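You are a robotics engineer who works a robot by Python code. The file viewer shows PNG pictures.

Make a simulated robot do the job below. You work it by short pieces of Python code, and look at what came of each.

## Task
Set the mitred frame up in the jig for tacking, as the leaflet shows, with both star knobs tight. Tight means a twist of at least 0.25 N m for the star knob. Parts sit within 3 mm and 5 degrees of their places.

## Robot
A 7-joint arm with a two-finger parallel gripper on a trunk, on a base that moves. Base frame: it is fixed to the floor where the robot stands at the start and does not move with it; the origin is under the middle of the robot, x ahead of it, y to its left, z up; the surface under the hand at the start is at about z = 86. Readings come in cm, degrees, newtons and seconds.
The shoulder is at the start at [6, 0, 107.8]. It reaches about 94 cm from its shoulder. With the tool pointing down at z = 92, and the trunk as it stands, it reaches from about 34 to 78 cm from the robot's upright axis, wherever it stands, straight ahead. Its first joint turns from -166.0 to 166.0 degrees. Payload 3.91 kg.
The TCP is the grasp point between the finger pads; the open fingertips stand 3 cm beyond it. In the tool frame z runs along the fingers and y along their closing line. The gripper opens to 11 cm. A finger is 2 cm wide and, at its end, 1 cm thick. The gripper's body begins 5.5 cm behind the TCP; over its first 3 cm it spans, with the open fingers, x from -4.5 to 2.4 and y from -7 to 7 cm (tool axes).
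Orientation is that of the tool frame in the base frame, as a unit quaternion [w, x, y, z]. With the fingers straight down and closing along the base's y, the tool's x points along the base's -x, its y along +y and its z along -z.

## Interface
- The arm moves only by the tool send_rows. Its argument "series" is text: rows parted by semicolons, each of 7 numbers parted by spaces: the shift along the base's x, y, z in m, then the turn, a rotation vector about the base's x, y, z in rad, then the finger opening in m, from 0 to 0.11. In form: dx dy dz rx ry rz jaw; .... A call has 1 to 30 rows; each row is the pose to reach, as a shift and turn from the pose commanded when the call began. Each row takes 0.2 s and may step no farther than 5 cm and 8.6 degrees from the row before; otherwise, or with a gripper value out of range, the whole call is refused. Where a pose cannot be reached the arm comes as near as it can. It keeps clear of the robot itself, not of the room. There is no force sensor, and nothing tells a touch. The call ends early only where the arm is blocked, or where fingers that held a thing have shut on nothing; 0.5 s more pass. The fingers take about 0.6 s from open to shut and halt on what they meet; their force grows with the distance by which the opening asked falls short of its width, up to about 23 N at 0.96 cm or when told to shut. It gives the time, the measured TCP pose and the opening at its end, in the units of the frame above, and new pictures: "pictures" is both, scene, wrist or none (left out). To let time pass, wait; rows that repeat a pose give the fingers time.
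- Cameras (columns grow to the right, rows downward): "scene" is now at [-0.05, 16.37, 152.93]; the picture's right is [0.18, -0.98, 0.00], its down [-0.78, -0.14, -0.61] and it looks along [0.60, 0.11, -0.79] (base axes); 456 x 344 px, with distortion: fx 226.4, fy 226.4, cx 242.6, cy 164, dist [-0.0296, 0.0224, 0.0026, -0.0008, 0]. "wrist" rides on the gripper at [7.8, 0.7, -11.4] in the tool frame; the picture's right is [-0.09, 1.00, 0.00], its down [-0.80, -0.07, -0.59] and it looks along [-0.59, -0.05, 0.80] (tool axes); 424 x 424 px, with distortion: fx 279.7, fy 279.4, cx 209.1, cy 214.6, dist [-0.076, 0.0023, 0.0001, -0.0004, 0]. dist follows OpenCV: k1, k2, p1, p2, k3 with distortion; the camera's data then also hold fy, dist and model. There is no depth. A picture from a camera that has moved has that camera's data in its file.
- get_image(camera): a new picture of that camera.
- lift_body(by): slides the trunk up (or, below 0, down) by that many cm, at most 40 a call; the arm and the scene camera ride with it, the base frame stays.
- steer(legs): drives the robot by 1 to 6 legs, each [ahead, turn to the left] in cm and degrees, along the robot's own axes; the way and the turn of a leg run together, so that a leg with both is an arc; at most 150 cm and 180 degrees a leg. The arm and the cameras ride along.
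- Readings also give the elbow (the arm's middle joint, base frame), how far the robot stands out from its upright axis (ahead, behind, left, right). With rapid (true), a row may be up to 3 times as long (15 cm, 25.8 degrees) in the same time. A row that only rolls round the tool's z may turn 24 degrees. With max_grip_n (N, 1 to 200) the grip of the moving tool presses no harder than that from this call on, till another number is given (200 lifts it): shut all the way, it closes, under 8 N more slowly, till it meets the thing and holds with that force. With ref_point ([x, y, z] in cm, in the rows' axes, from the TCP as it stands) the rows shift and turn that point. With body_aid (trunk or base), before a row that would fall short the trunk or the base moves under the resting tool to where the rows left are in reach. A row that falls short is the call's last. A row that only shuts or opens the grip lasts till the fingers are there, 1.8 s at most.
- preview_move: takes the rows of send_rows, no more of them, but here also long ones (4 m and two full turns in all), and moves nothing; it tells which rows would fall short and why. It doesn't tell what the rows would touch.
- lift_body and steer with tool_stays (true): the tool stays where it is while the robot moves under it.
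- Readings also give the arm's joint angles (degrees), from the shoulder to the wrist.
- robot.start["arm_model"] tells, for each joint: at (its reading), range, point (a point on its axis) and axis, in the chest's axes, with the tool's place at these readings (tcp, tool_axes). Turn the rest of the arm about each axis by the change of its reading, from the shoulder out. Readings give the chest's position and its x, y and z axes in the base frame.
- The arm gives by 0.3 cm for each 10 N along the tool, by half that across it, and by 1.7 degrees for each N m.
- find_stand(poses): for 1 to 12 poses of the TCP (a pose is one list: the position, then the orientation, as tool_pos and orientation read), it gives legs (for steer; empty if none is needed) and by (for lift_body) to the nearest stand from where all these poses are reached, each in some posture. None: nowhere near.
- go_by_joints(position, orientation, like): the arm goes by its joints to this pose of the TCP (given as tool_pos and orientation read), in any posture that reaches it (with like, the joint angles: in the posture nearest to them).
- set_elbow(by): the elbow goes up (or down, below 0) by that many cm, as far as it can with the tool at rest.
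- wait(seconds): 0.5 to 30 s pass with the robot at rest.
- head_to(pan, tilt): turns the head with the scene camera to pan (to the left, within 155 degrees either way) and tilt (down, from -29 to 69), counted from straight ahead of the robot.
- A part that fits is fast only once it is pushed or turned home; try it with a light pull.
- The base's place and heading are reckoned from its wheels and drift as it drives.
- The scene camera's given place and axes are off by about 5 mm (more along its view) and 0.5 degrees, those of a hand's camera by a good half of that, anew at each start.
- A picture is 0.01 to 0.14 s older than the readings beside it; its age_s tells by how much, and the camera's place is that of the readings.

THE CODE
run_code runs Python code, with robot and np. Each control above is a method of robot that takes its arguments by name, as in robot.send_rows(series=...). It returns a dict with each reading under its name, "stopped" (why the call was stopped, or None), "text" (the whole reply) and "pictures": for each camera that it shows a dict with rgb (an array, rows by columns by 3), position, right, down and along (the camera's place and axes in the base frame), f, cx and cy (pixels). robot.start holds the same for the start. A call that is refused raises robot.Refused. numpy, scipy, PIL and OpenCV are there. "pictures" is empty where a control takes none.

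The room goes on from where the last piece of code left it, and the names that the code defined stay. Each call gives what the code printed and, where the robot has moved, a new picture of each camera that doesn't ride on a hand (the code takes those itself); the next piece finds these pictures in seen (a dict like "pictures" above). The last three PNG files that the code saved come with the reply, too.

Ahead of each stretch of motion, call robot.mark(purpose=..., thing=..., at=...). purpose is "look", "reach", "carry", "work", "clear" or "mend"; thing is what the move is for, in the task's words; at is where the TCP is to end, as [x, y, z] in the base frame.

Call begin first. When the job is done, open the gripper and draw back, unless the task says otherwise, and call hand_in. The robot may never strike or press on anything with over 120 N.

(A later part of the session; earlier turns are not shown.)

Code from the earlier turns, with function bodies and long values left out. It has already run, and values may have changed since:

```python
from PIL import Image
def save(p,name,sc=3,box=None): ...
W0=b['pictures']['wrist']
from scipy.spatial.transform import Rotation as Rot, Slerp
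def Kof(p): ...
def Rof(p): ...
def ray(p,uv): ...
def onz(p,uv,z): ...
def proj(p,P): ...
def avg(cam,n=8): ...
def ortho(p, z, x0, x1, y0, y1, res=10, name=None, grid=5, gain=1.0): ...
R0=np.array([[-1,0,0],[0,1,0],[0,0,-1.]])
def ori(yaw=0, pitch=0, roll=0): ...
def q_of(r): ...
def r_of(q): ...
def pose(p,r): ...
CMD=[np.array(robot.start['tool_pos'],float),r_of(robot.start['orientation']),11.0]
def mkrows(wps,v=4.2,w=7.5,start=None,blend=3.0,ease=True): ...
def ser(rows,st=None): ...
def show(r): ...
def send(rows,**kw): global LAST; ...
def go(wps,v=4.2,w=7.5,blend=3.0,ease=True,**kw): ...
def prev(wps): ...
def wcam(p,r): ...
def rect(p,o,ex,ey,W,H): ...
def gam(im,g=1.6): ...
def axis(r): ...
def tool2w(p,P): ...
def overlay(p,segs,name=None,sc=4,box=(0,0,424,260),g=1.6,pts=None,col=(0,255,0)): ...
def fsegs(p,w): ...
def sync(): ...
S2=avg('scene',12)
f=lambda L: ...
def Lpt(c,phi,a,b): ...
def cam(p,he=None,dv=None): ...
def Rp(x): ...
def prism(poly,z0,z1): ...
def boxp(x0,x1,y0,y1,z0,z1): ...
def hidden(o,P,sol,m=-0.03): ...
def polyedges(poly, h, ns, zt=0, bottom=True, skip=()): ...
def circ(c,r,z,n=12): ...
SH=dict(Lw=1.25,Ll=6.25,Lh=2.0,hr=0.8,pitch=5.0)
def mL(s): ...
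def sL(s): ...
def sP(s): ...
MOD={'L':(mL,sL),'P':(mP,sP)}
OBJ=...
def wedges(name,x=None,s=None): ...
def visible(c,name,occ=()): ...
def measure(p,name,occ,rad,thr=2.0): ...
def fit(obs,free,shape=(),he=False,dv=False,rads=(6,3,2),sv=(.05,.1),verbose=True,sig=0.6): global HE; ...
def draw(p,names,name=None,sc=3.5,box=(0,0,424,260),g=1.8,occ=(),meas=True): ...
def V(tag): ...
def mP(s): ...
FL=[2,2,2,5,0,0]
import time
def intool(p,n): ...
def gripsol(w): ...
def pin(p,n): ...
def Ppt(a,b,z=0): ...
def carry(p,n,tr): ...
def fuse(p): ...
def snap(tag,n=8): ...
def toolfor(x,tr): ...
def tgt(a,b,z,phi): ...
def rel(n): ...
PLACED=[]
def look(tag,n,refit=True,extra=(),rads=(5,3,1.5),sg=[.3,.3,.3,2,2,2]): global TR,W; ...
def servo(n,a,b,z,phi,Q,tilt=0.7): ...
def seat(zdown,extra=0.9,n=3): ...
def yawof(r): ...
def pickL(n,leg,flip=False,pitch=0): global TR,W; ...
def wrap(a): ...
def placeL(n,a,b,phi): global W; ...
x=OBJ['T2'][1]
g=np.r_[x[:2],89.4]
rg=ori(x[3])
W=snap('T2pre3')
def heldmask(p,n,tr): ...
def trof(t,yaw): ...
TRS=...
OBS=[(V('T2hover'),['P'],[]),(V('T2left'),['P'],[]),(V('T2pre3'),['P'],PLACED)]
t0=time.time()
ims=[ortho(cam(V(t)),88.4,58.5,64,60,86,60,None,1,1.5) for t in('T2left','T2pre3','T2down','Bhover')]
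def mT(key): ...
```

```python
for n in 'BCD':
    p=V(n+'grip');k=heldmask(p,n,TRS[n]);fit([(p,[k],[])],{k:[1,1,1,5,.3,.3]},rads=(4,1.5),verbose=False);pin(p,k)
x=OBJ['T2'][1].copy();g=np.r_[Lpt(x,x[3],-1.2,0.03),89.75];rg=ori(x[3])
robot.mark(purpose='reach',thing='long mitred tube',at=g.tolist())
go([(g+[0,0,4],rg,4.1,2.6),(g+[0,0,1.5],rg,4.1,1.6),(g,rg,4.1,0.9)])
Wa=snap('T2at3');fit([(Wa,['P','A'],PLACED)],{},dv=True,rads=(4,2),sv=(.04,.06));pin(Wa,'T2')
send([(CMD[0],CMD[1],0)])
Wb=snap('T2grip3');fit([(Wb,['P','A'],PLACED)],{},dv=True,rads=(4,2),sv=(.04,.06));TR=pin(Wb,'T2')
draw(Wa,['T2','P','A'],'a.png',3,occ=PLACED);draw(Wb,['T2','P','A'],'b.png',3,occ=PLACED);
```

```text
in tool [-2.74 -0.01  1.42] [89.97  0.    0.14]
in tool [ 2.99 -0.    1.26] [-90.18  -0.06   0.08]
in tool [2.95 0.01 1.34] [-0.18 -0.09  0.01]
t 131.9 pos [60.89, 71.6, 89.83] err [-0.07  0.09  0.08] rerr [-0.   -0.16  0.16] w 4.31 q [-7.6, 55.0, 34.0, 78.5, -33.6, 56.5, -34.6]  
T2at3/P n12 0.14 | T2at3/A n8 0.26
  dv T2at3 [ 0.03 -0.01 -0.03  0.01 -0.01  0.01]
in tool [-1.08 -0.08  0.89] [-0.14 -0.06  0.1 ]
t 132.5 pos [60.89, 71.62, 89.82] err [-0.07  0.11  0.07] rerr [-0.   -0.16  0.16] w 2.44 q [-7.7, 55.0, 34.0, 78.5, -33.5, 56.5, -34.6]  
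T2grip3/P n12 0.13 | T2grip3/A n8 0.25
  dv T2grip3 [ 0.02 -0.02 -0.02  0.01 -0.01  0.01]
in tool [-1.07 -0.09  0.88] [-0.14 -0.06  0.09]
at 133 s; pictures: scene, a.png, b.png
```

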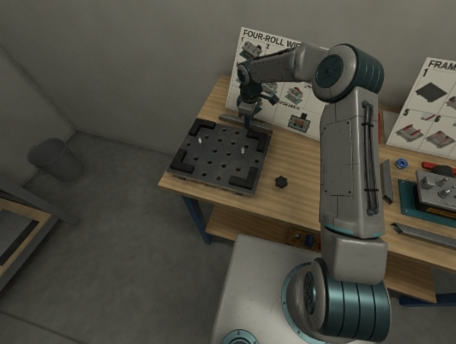

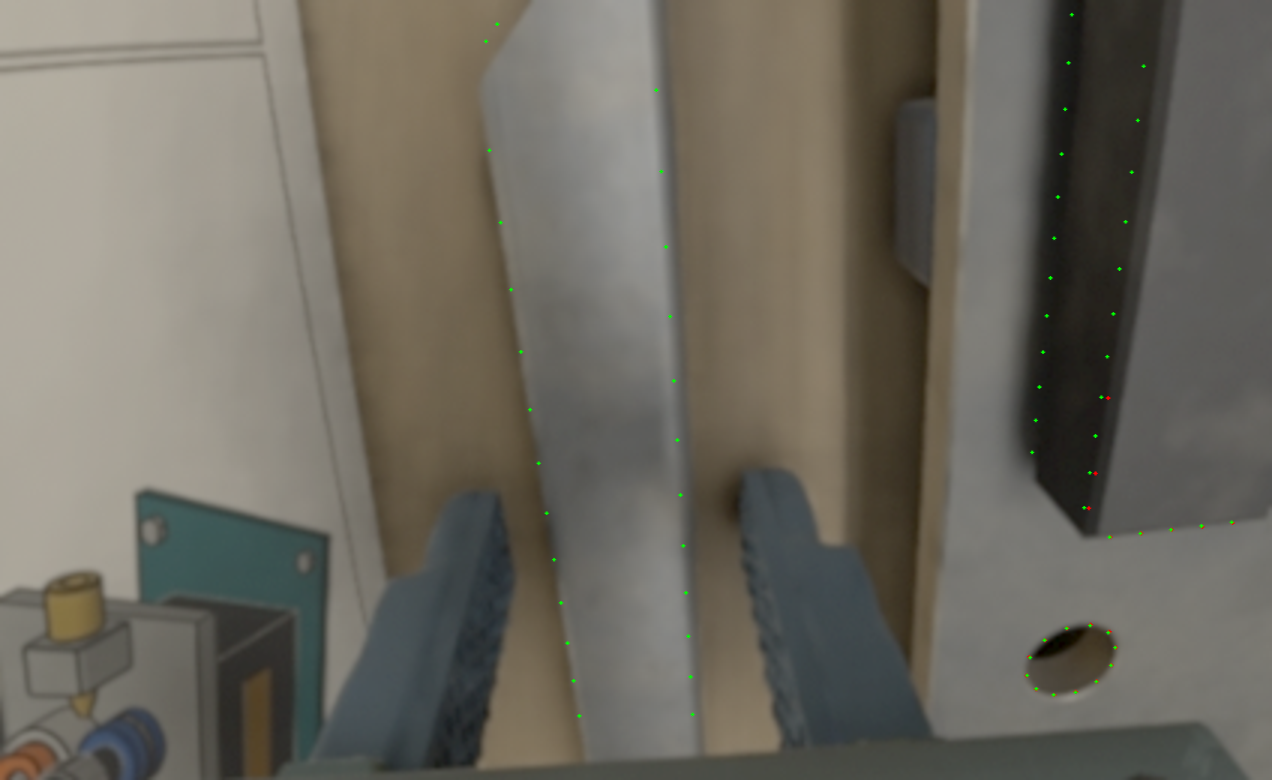

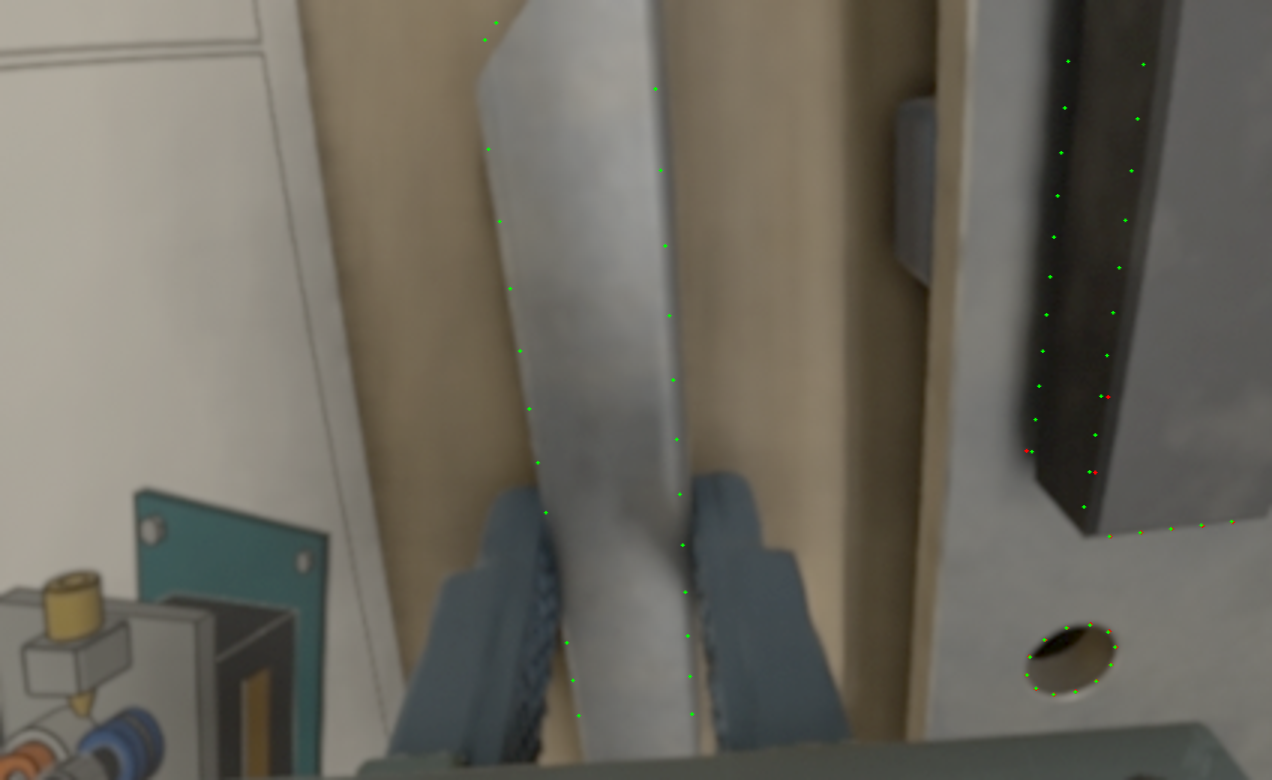

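```python
def toolcam(p):
    # camera in a frame tied to the tool: x ahead (away from the camera), y left, z up, origin TCP
    c=cam(p);q=dict(c);M=c['tr'].as_matrix()@R0
    q['position']=(c['position']-c['tp'])@M;q['right'],q['down'],q['along']=Rof(c)@M;return q
def platecam(p):
    c=cam(p);q=dict(c);x=OBJ['P'][1];M=Rp(x).as_matrix()
    q['position']=(c['position']-x[:3])@M;q['right'],q['down'],q['along']=Rof(c)@M;return q
print(toolcam(Wb)['position'])
a=ortho(toolcam(Wb),-0.88,-9,-4,-2,2,160,None,.5,1.5)
def objcam(p,x):
    c=cam(p);q=dict(c);M=Rp(x).as_matrix()
    q['position']=(c['position']-x[:3])@M;q['right'],q['down'],q['along']=Rof(c)@M;return q
b=ortho(objcam(V('T2left'),x),0,-11,-6,-2,2,160,None,.5,1.5)
Image.fromarray(np.hstack([a,b])).save('a.png')
a=ortho(objcam(V('Bhover'),x),0,7,12,-2,2,160,None,.5,1.5);b=ortho(objcam(V('T2pre3'),x),0,7,12,-2,2,160,None,.5,1.5)
Image.fromarray(np.hstack([a,b])).save('b.png')
```

```text
[-7.66  0.78 11.39]
at 133 s; pictures: a.png, b.png
```

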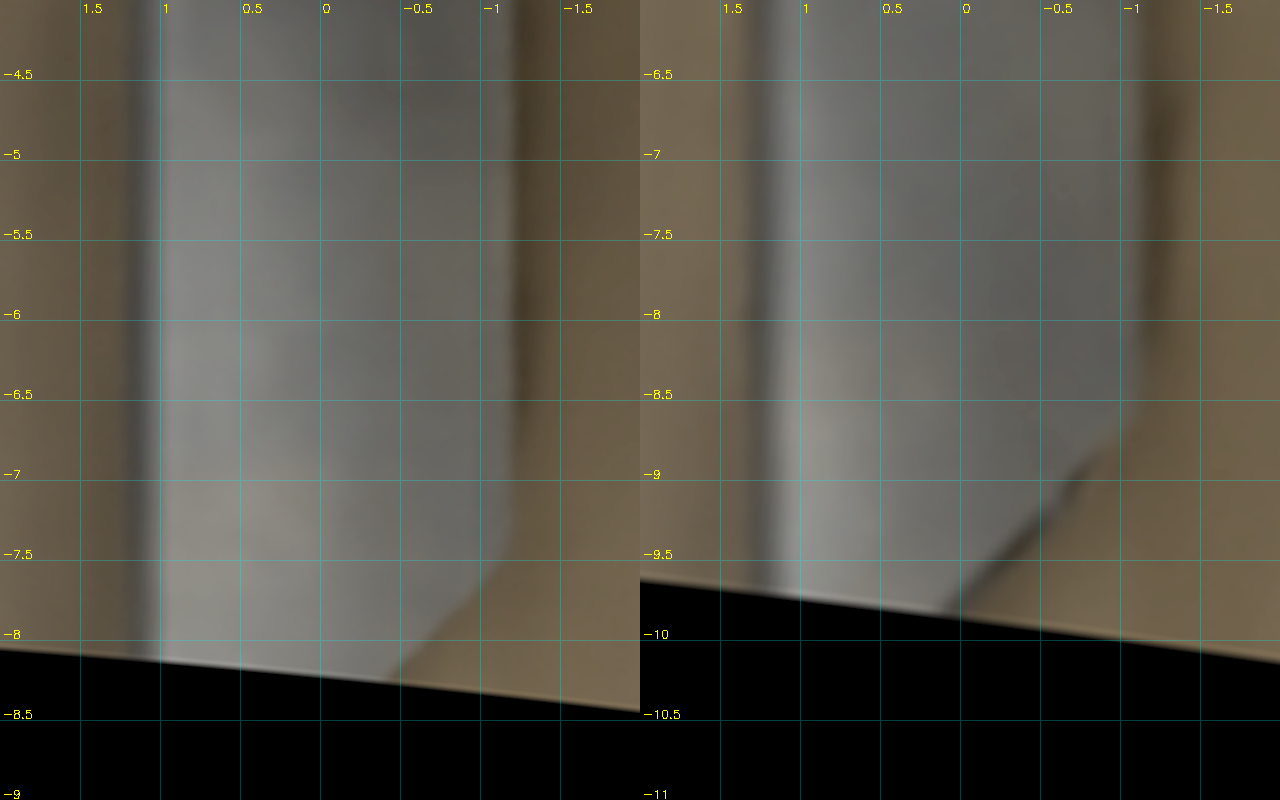

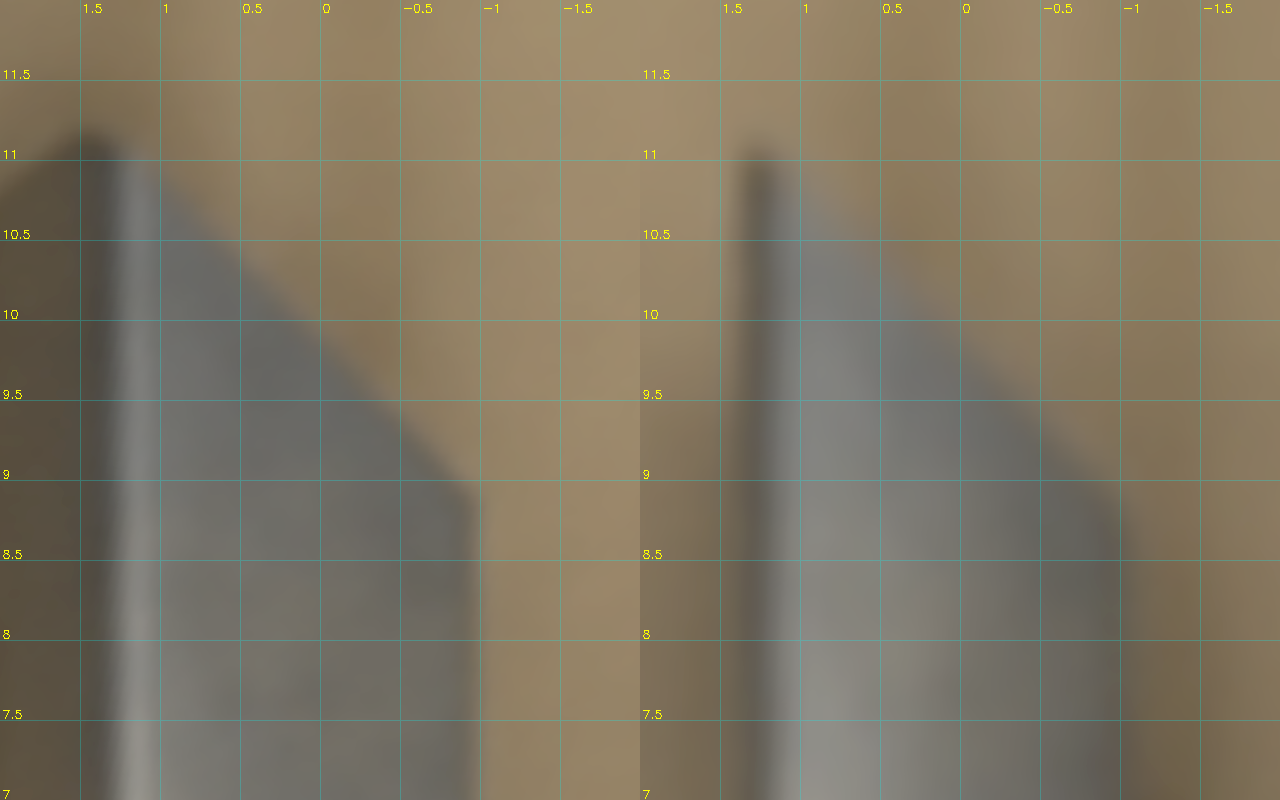

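```python
SH.update(TL=11.09,TS=8.59,Tw=1.24)
TR=trof([-1.2,0,0.88],-0.1)
def lookT(tag,n,name='a.png'):
    look(tag,n,refit=False)
    draw(W,[n,'P']+PLACED,name,3)
    return W
p1,r1=toolfor(tgt(-7.1,0,2.55,90),TR);r1=ori(yawof(r1));print(p1,yawof(r1))
robot.mark(purpose='carry',thing='long mitred tube',at=p1.tolist())
go([(CMD[0]+[0,0,2],None,0,1.2),(CMD[0]+[0,0,7],None,0,2.2),((56,72.5,100.5),ori(89),0,2.8),((40,74.5,100.5),r1,0,3.2),(p1+[0,0,6],r1,0,2.2),(p1+[0,0,2.8],r1,0,1.2)],blend=4)
lookT('T2hov','T2')
a=ortho(toolcam(Wb),-0.88,-9,-4,-2,2,120,None,.5,1.5);b=ortho(toolcam(W),-0.88,-9,-4,-2,2,120,None,.5,1.5)
Image.fromarray(np.hstack([a,b])).save('b.png')
```

```text
[36.1  74.68 93.1 ] 91.55014586809051
t 136.6 pos [36.11, 75.12, 95.97] err [0.01 0.44 0.07] rerr [-0.16 -0.16 -0.09] w 2.45 q [-15.6, 30.8, 40.9, 114.6, -28.6, 45.0, -13.6]  
 dv [-0.04 -0.08 -0.02  0.   -0.   -0.02] n 79
 by grip [-7.03  0.3   5.34 89.89 -0.21 -0.12]  seen [-7.03  0.3   5.34 89.89 -0.21 -0.12]
at 137 s; pictures: scene, a.png, b.png
```

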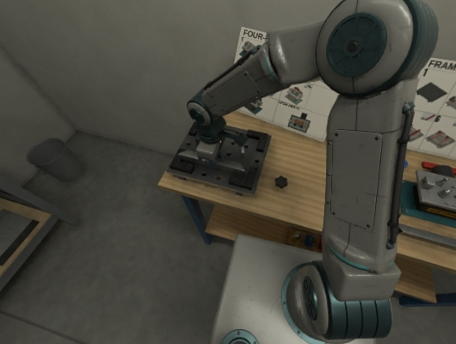

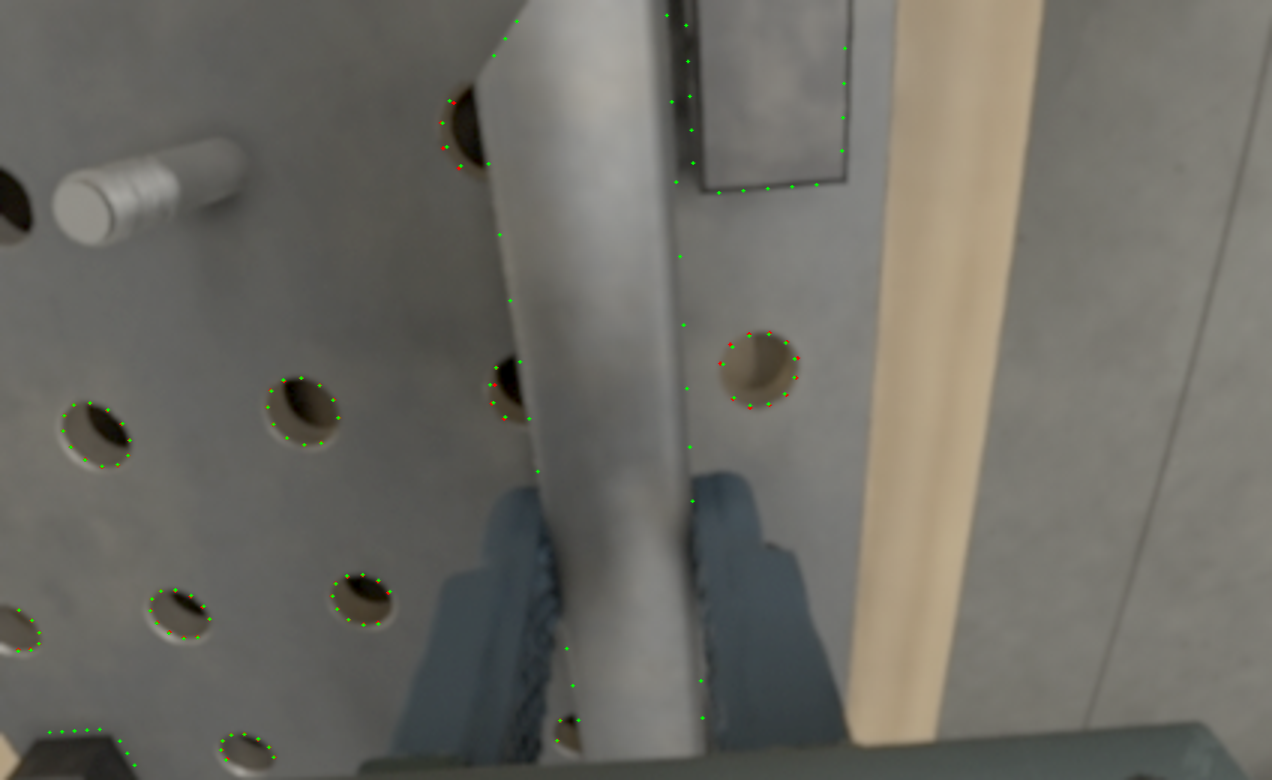

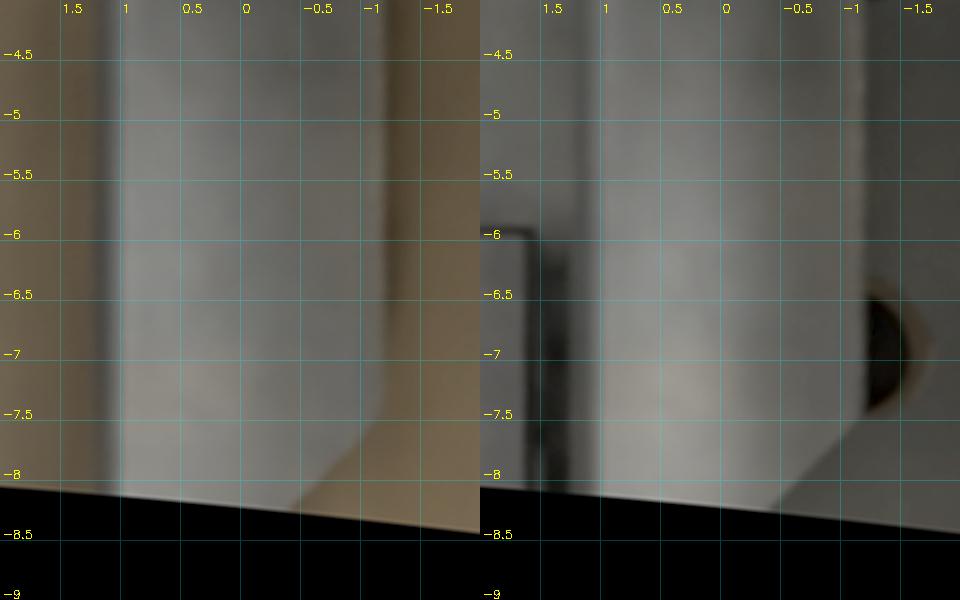

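```python
QT=[0,0,-2.3]
p1,r1=servo('T2',-7.1,0,4.65,90,QT,1)
go([(p1,r1,0,.5)],blend=2)
lookT('T2low','T2');
```

```text
t 137.5 pos [36.08, 74.43, 95.35] err [0.04 0.06 0.14] rerr [-0.05 -0.12  0.28] w 2.45 q [-15.1, 30.9, 40.8, 115.8, -29.0, 43.5, -14.0]  
 dv [ 0.    0.01 -0.02 -0.   -0.01  0.01] n 71
 by grip [-7.15 -0.16  4.73 90.35  0.17  0.04]  seen [-7.15 -0.16  4.73 90.35  0.17  0.04]
at 137 s; pictures: scene, a.png
```

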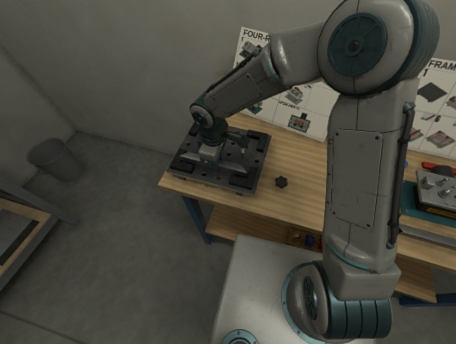

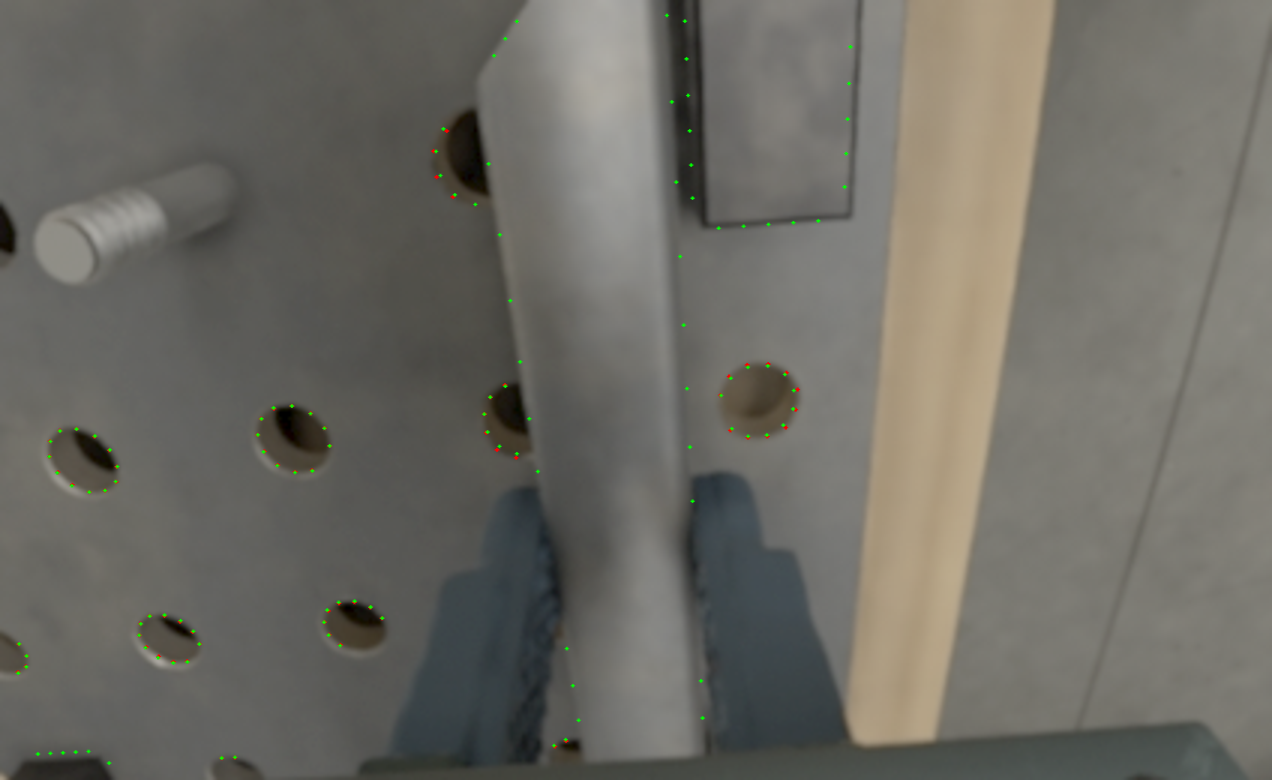

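```python
p1,r1=servo('T2',-7.15,-0.02,4.45,90.1,QT,.6)
go([(p1,r1,0,.25),(p1-[0,0,.7],r1,0,.3)],blend=1.5)
lookT('T2in','T2')
def cmpgrip(p,q,z,x0=-9,x1=-4):
    a=ortho(toolcam(p),z,x0,x1,-2,2,100,None,.5,1.5);b=ortho(toolcam(q),z,x0,x1,-2,2,100,None,.5,1.5)
    Image.fromarray(np.hstack([a,b])).save('b.png')
cmpgrip(V('T2hov'),W,-.88,-8.5,3)
```

```text
t 138.7 pos [36.15, 74.42, 94.21] err [ 0.13 -0.09 -0.03] rerr [-0.11  0.07  0.05] w 2.45 q [-16.1, 32.0, 39.6, 116.1, -30.0, 42.3, -12.7]  
 dv [-0.06  0.06  0.02  0.01 -0.   -0.02] n 60
 by grip [-7.16 -0.12  3.68 89.84 -0.    0.11]  seen [-7.16 -0.12  3.68 89.84 -0.    0.11]
at 139 s; pictures: scene, a.png, b.png
```

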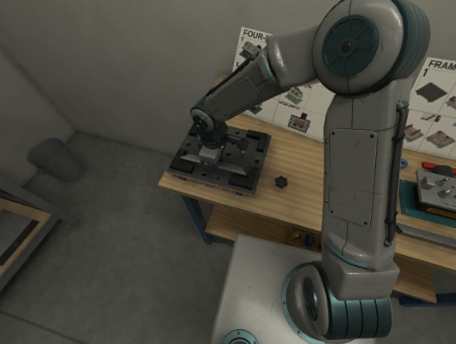

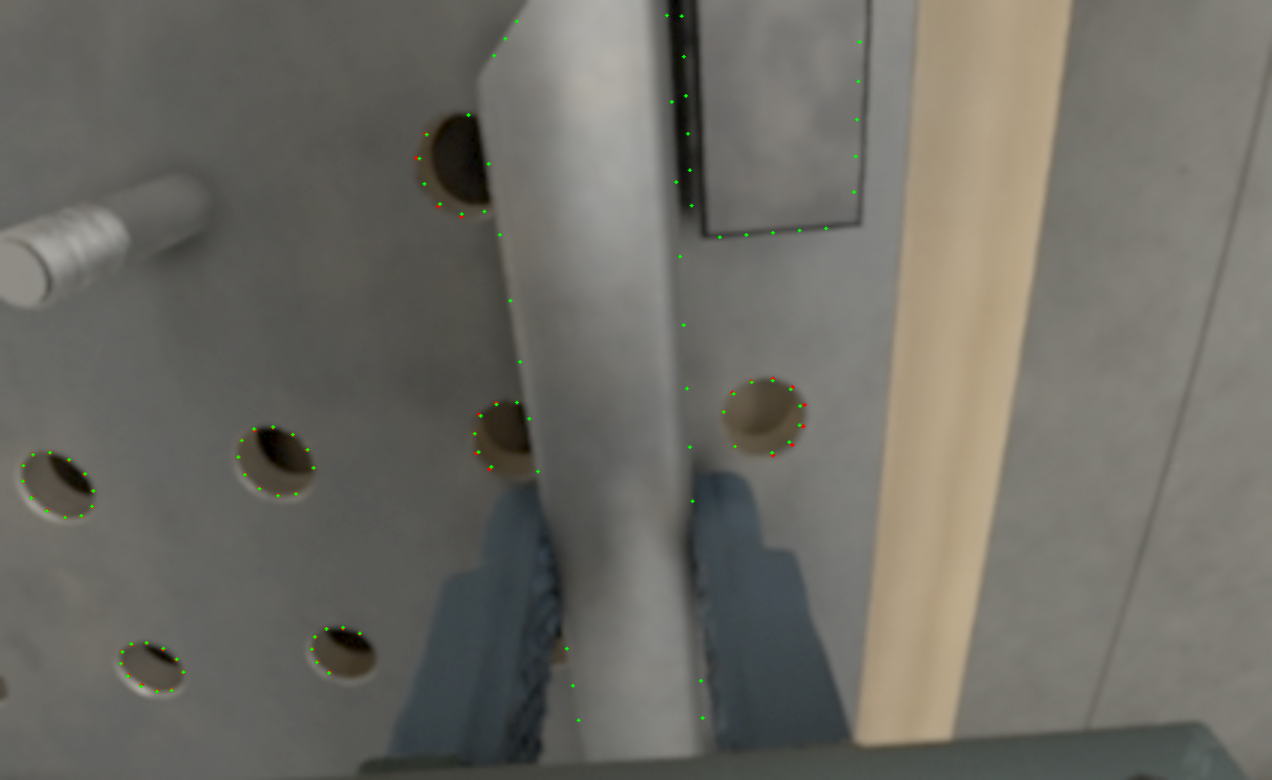

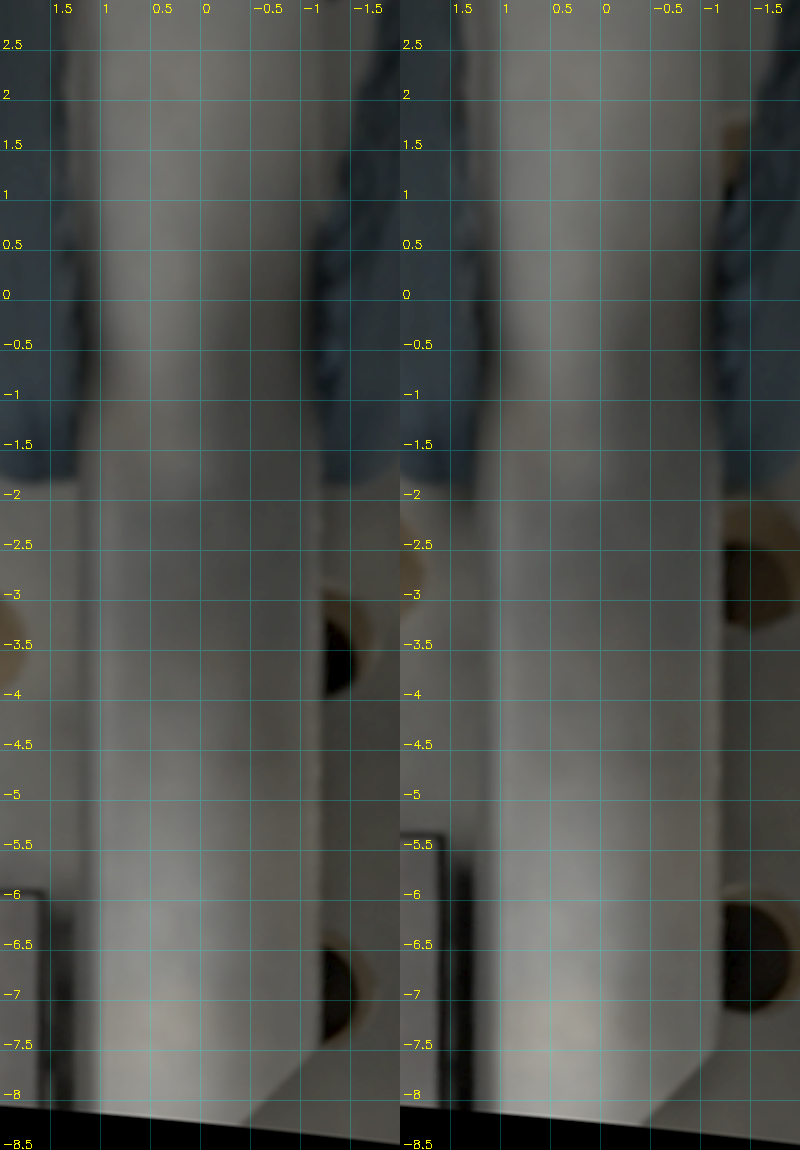

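```python
p1,r1=servo('T2',-7.52,0.0,2.75,90,QT,.5)
go([(p1,r1,0,.35),(p1-[0,0,.35],r1,0,.25)],blend=1.5)
lookT('T2set','T2');
```

```text
t 139.8 pos [35.81, 74.69, 93.23] err [0.15 0.07 0.27] rerr [-0.03  0.04 -0.11] w 2.45 q [-17.6, 32.9, 38.5, 116.5, -31.1, 40.9, -11.2]  
 dv [-0.1   0.03 -0.02  0.01  0.01 -0.04] n 55
 by grip [-7.53  0.06  2.66 89.8   0.08  0.08]  seen [-7.53  0.06  2.66 89.8   0.08  0.08]
at 140 s; pictures: scene, a.png
```

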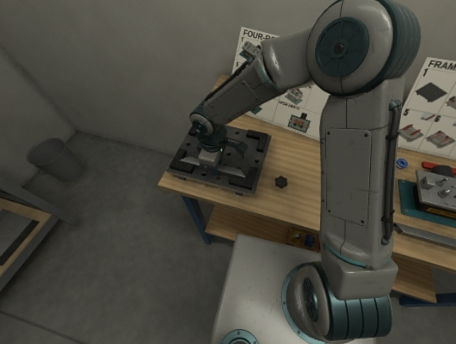

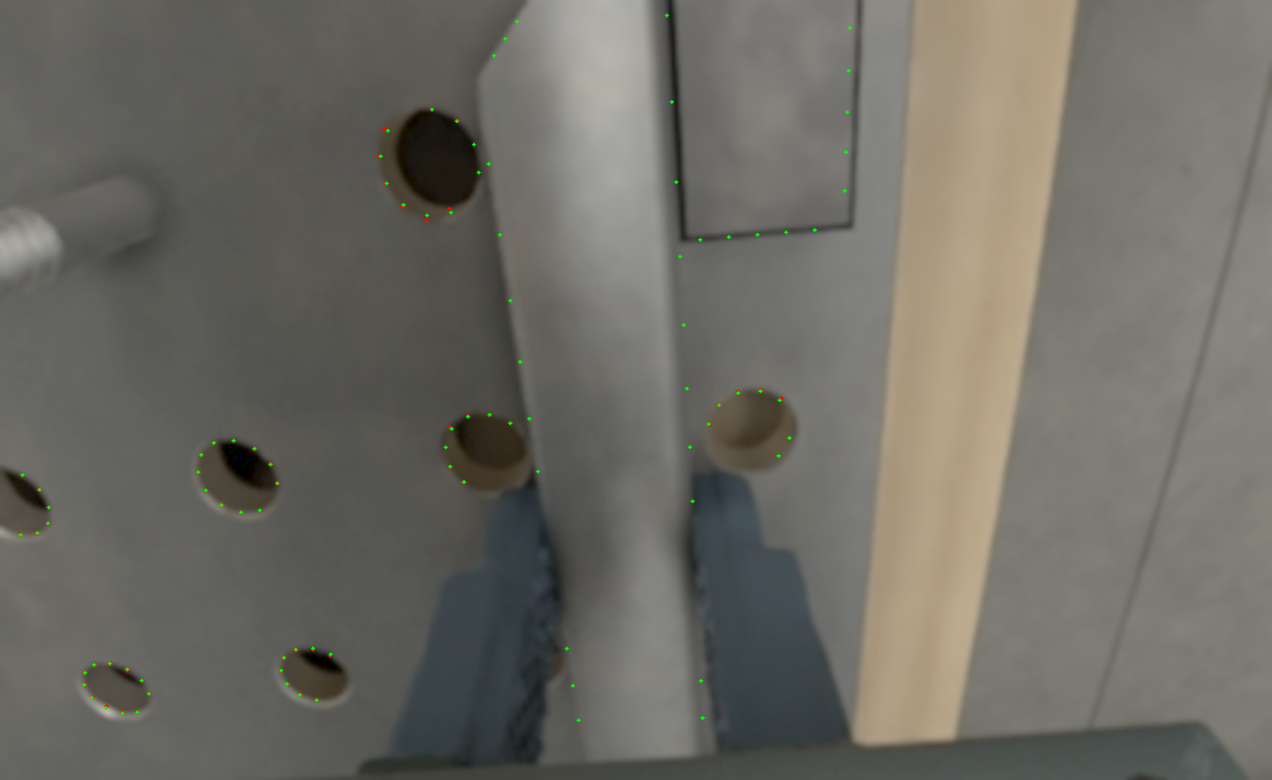

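```python
robot.mark(purpose='clear',thing='long mitred tube',at=(CMD[0]+[0,0,6]).tolist())
send([(CMD[0]+[0,0,.1],CMD[1],4.1)]);PLACED.append('T2');OBJ['T2'][1]=tgt(-7.53,.06,2.58,89.9)
def tri(L):
    A=np.zeros((3,3));b=np.zeros(3);D=[]
    for p,uv in L:
        c=cam(p);d=ray(c,[uv])[0];M=np.eye(3)-np.outer(d,d);A+=M;b+=M@c['position'];D.append((M,c['position']))
    X=np.linalg.solve(A,b);return X,[round(float(np.linalg.norm(M@(X-o))),2) for M,o in D]
W0['w']=11;fuse(W0)
X,e=tri([(W0,(978/2.5,303/2.5)),(V('T2carry'),(152/3,210/3))]);print(X,e)
print(onz(cam(W0),[(1026/2.5,41/2.5),(583/2.5,83/2.5)],X[2]),onz(cam(V('T2carry2')),[(60/3.5,148/3.5)],X[2]))
print('block',tri([(W0,(1030/2.5,232/2.5)),(V('T2carry'),(152/3,104/3))]))
a=ortho(S2,88.8,26,56,-24,26,24,'a.png',1,1.3);ortho(S2,X[2],26,56,-24,26,24,'b.png',1,1.3)
ortho(cam(W0),88.8,30,70,-30,26,20,'c.png',1,1.3);
```

```text
t 140.6 pos [35.84, 74.77, 93.08] err [0.18 0.15 0.02] rerr [-0.03  0.04 -0.11] w 4.06 q [-17.7, 33.1, 38.4, 116.4, -31.2, 40.8, -11.1]  
[51.86 16.32 94.87] [0.14, 0.14]
[[41.27 15.79 94.87]
 [41.95 -1.74 94.87]] [[52.45 15.14 94.87]]
block (array([47.93, 16.04, 97.63]), [0.13, 0.13])
at 141 s; pictures: scene, a.png, b.png, c.png
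```

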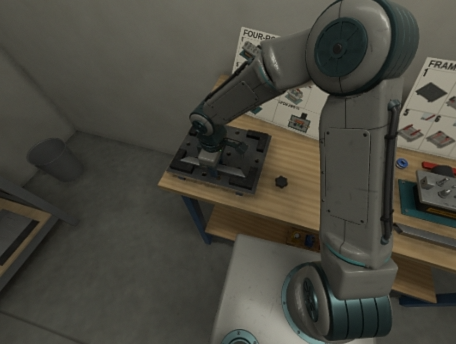

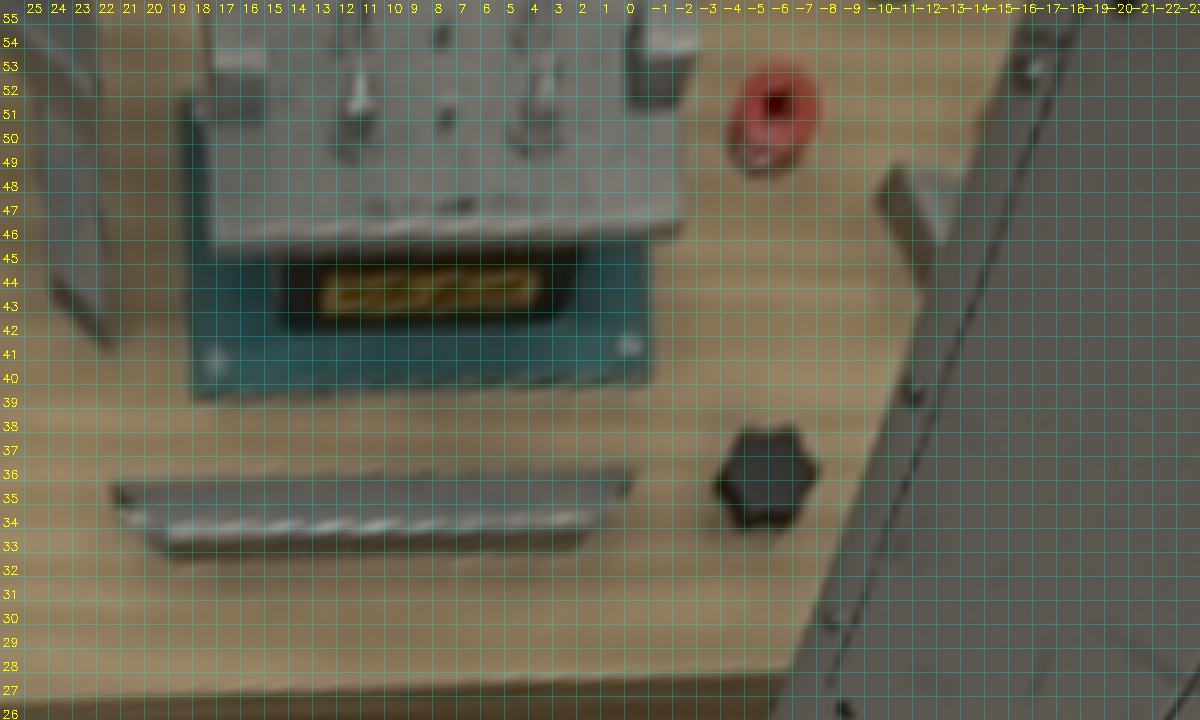

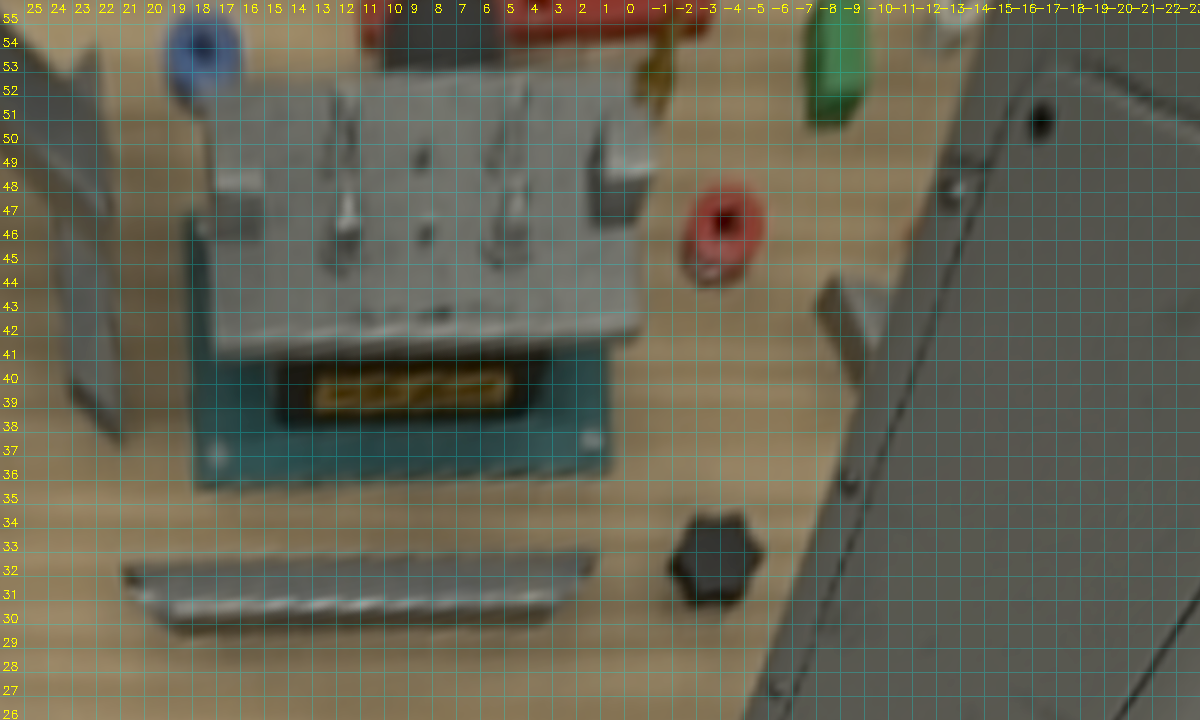

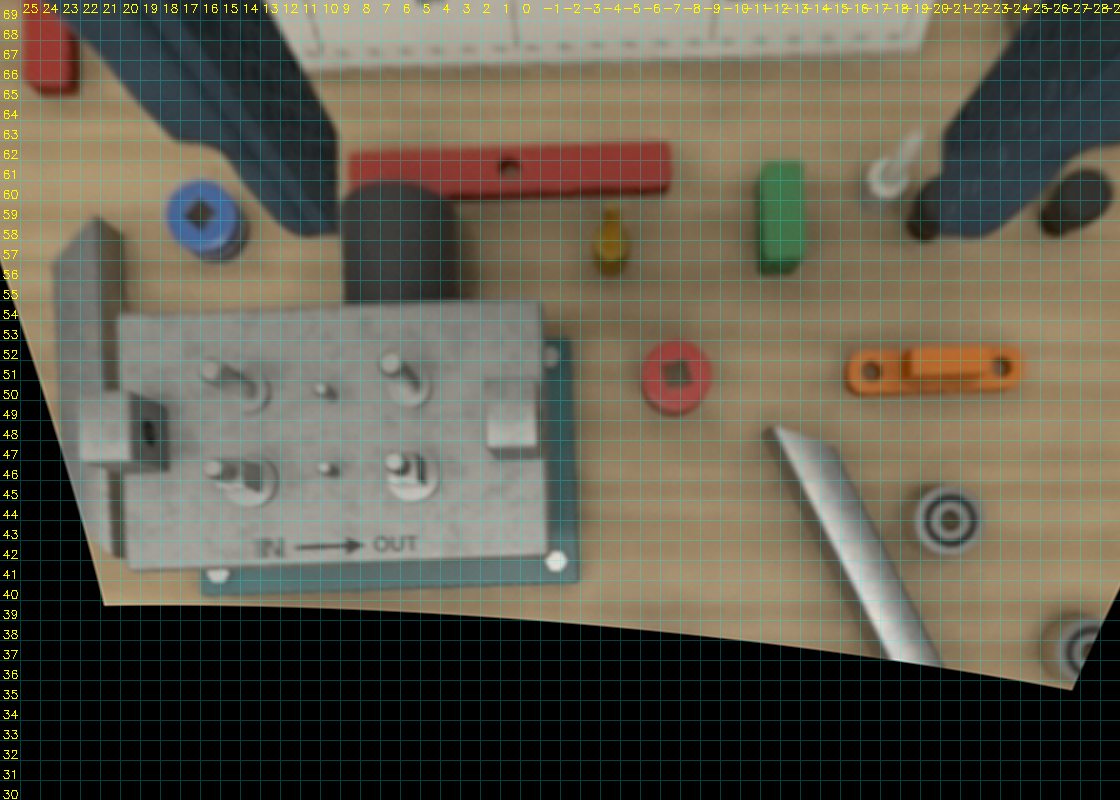

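```python
OBJ['T1']=['TL',np.array([35,7.9,88.8,-88.2,0,0])]
g=np.array([35,6.7,90.05]);rg=ori(91.8)
prev([((40,40,101),rg),(g+[0,0,10.5],rg),(g,rg)])
robot.mark(purpose='reach',thing='long mitred tube',at=g.tolist())
go([(CMD[0]+[0,0,5.5],None,4.1,3),((38,66,101),rg,4.1),((41,40,101.5),rg,4.1),(g+[0,0,10.5],rg,4.1)])
W=snap('T1pre')
fit([(W,['T1'],[])],{'T1':[1,1,0,3,0,0]},rads=(9,5,2))
draw(W,['T1'],'a.png',3);ortho(cam(W),88.8,30,44,-6,22,50,'b.png',1,1.3);ortho(cam(W),94.9,36,50,-6,22,30,'c.png',1,1.3);
```

```text
every row is in reach
t 145.1 pos [35.07, 6.49, 100.75] err [ 0.07 -0.21  0.2 ] rerr [0.16 0.   0.14] w 4.06 q [72.1, 17.0, 18.7, 118.4, -7.3, 45.7, -136.5]  
T1pre/T1 n60 0.27
T1 [ 35.2    8.34  88.8  -90.08   0.     0.  ] sd [0.01 0.03 0.12]
at 145 s; pictures: scene, a.png, b.png, c.png
```

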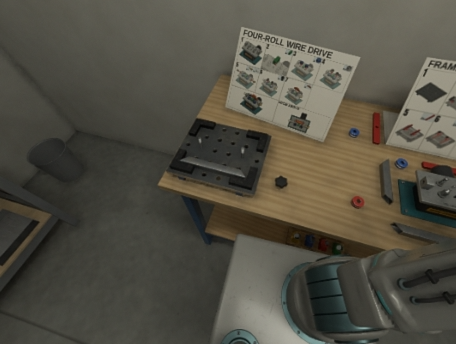

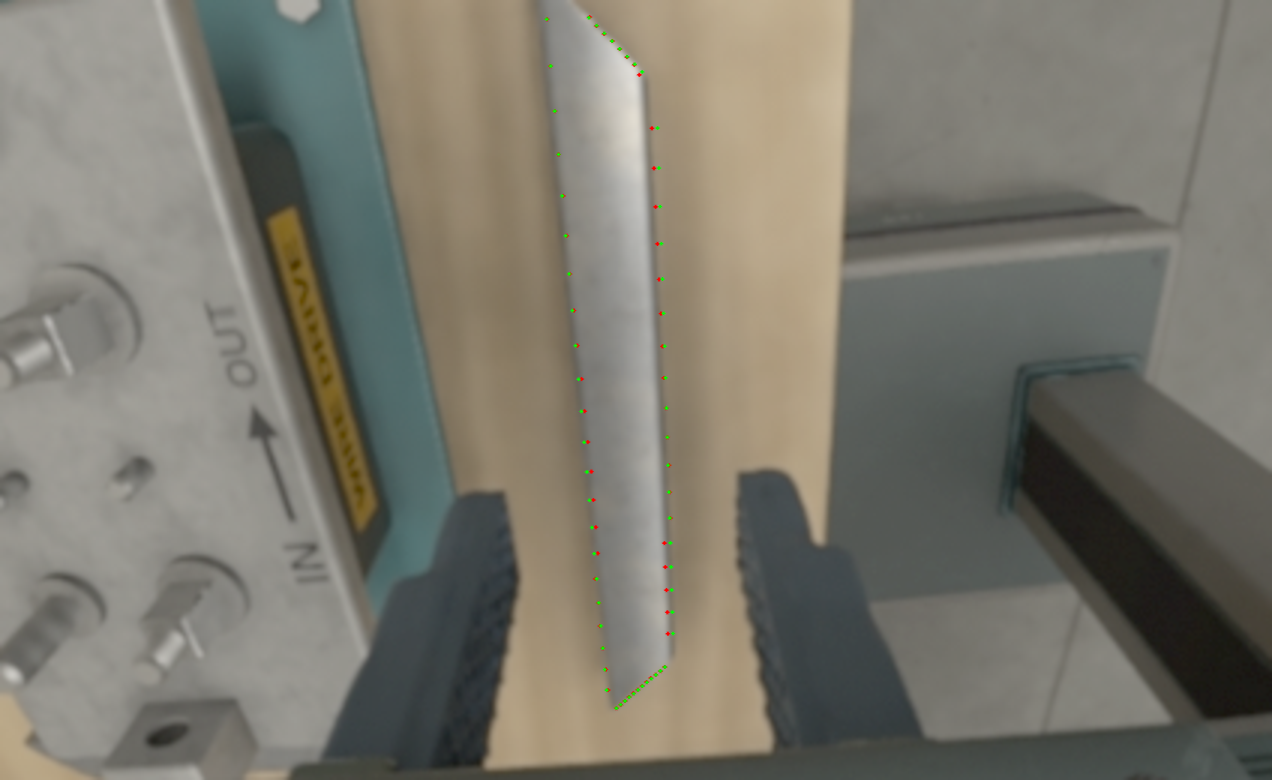

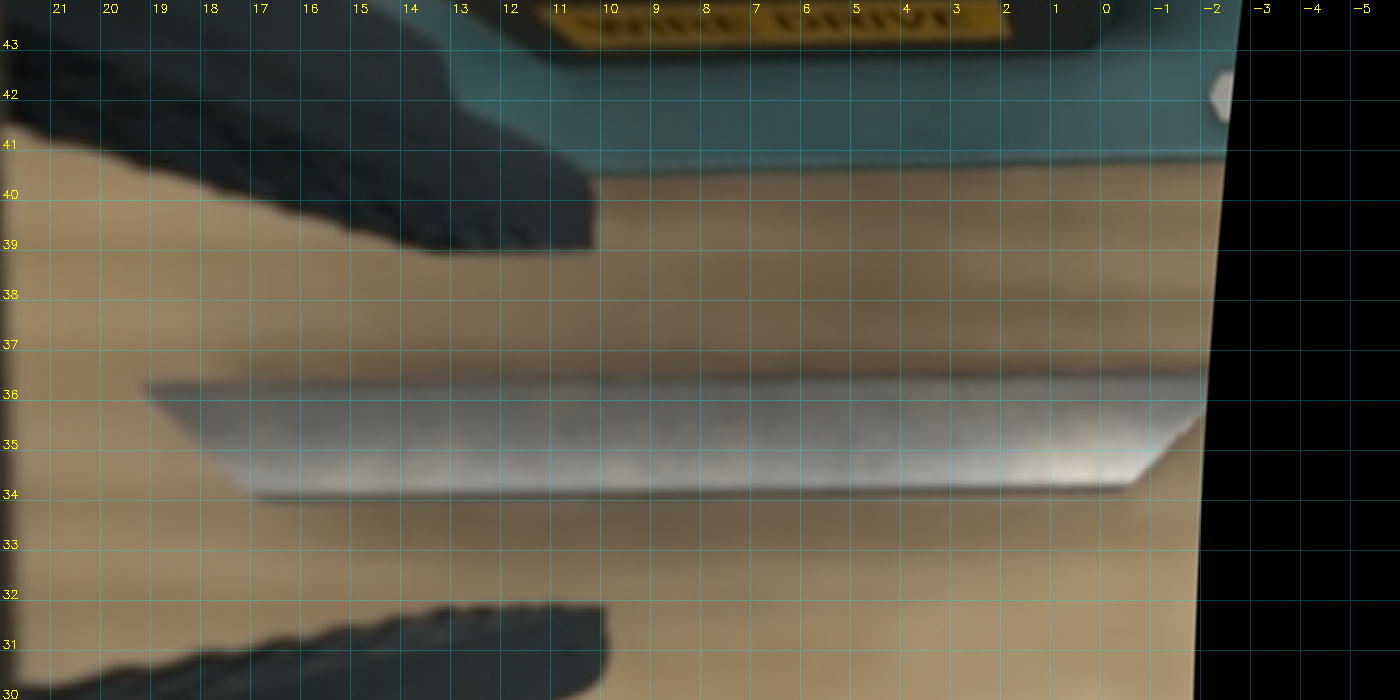

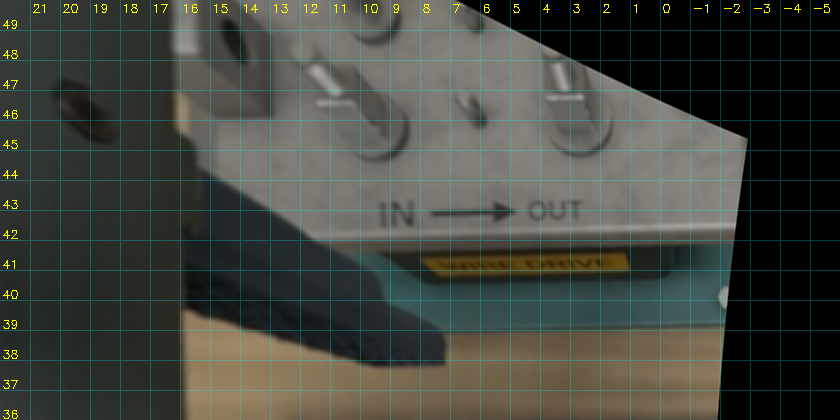

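```python
OBJ['T1'][1]=np.array([35.25,8.28,88.8,-89.45,0,0])
g=np.array([35.26,7.05,90.05]);rg=ori(90.55)
go([(g+[0,0,4],rg,4.1,2.6),(g+[0,0,1.5],rg,4.1,1.6),(g,rg,4.1,0.9)])
send([(CMD[0],CMD[1],0)])
Wb=snap('T1grip');t,_=pin(Wb,'T1')
ortho(toolcam(Wb),-t[2],-9,-4,-2,2,160,'a.png',.5,1.5);draw(Wb,['T1'],'b.png',2.5);
```

```text
t 146.9 pos [35.33, 7.13, 90.09] err [0.07 0.08 0.04] rerr [ 0.16  0.   -0.06] w 4.06 q [67.0, 29.0, 14.2, 122.8, -13.5, 29.8, -128.8]  
t 147.5 pos [35.31, 7.12, 90.09] err [0.05 0.07 0.04] rerr [ 0.16  0.   -0.06] w 2.45 q [66.9, 29.0, 14.2, 122.8, -13.5, 29.8, -128.8]  
in tool [-1.13  0.01  1.28] [-179.97    0.22   -0.03]
at 148 s; pictures: scene, a.png, b.png
```

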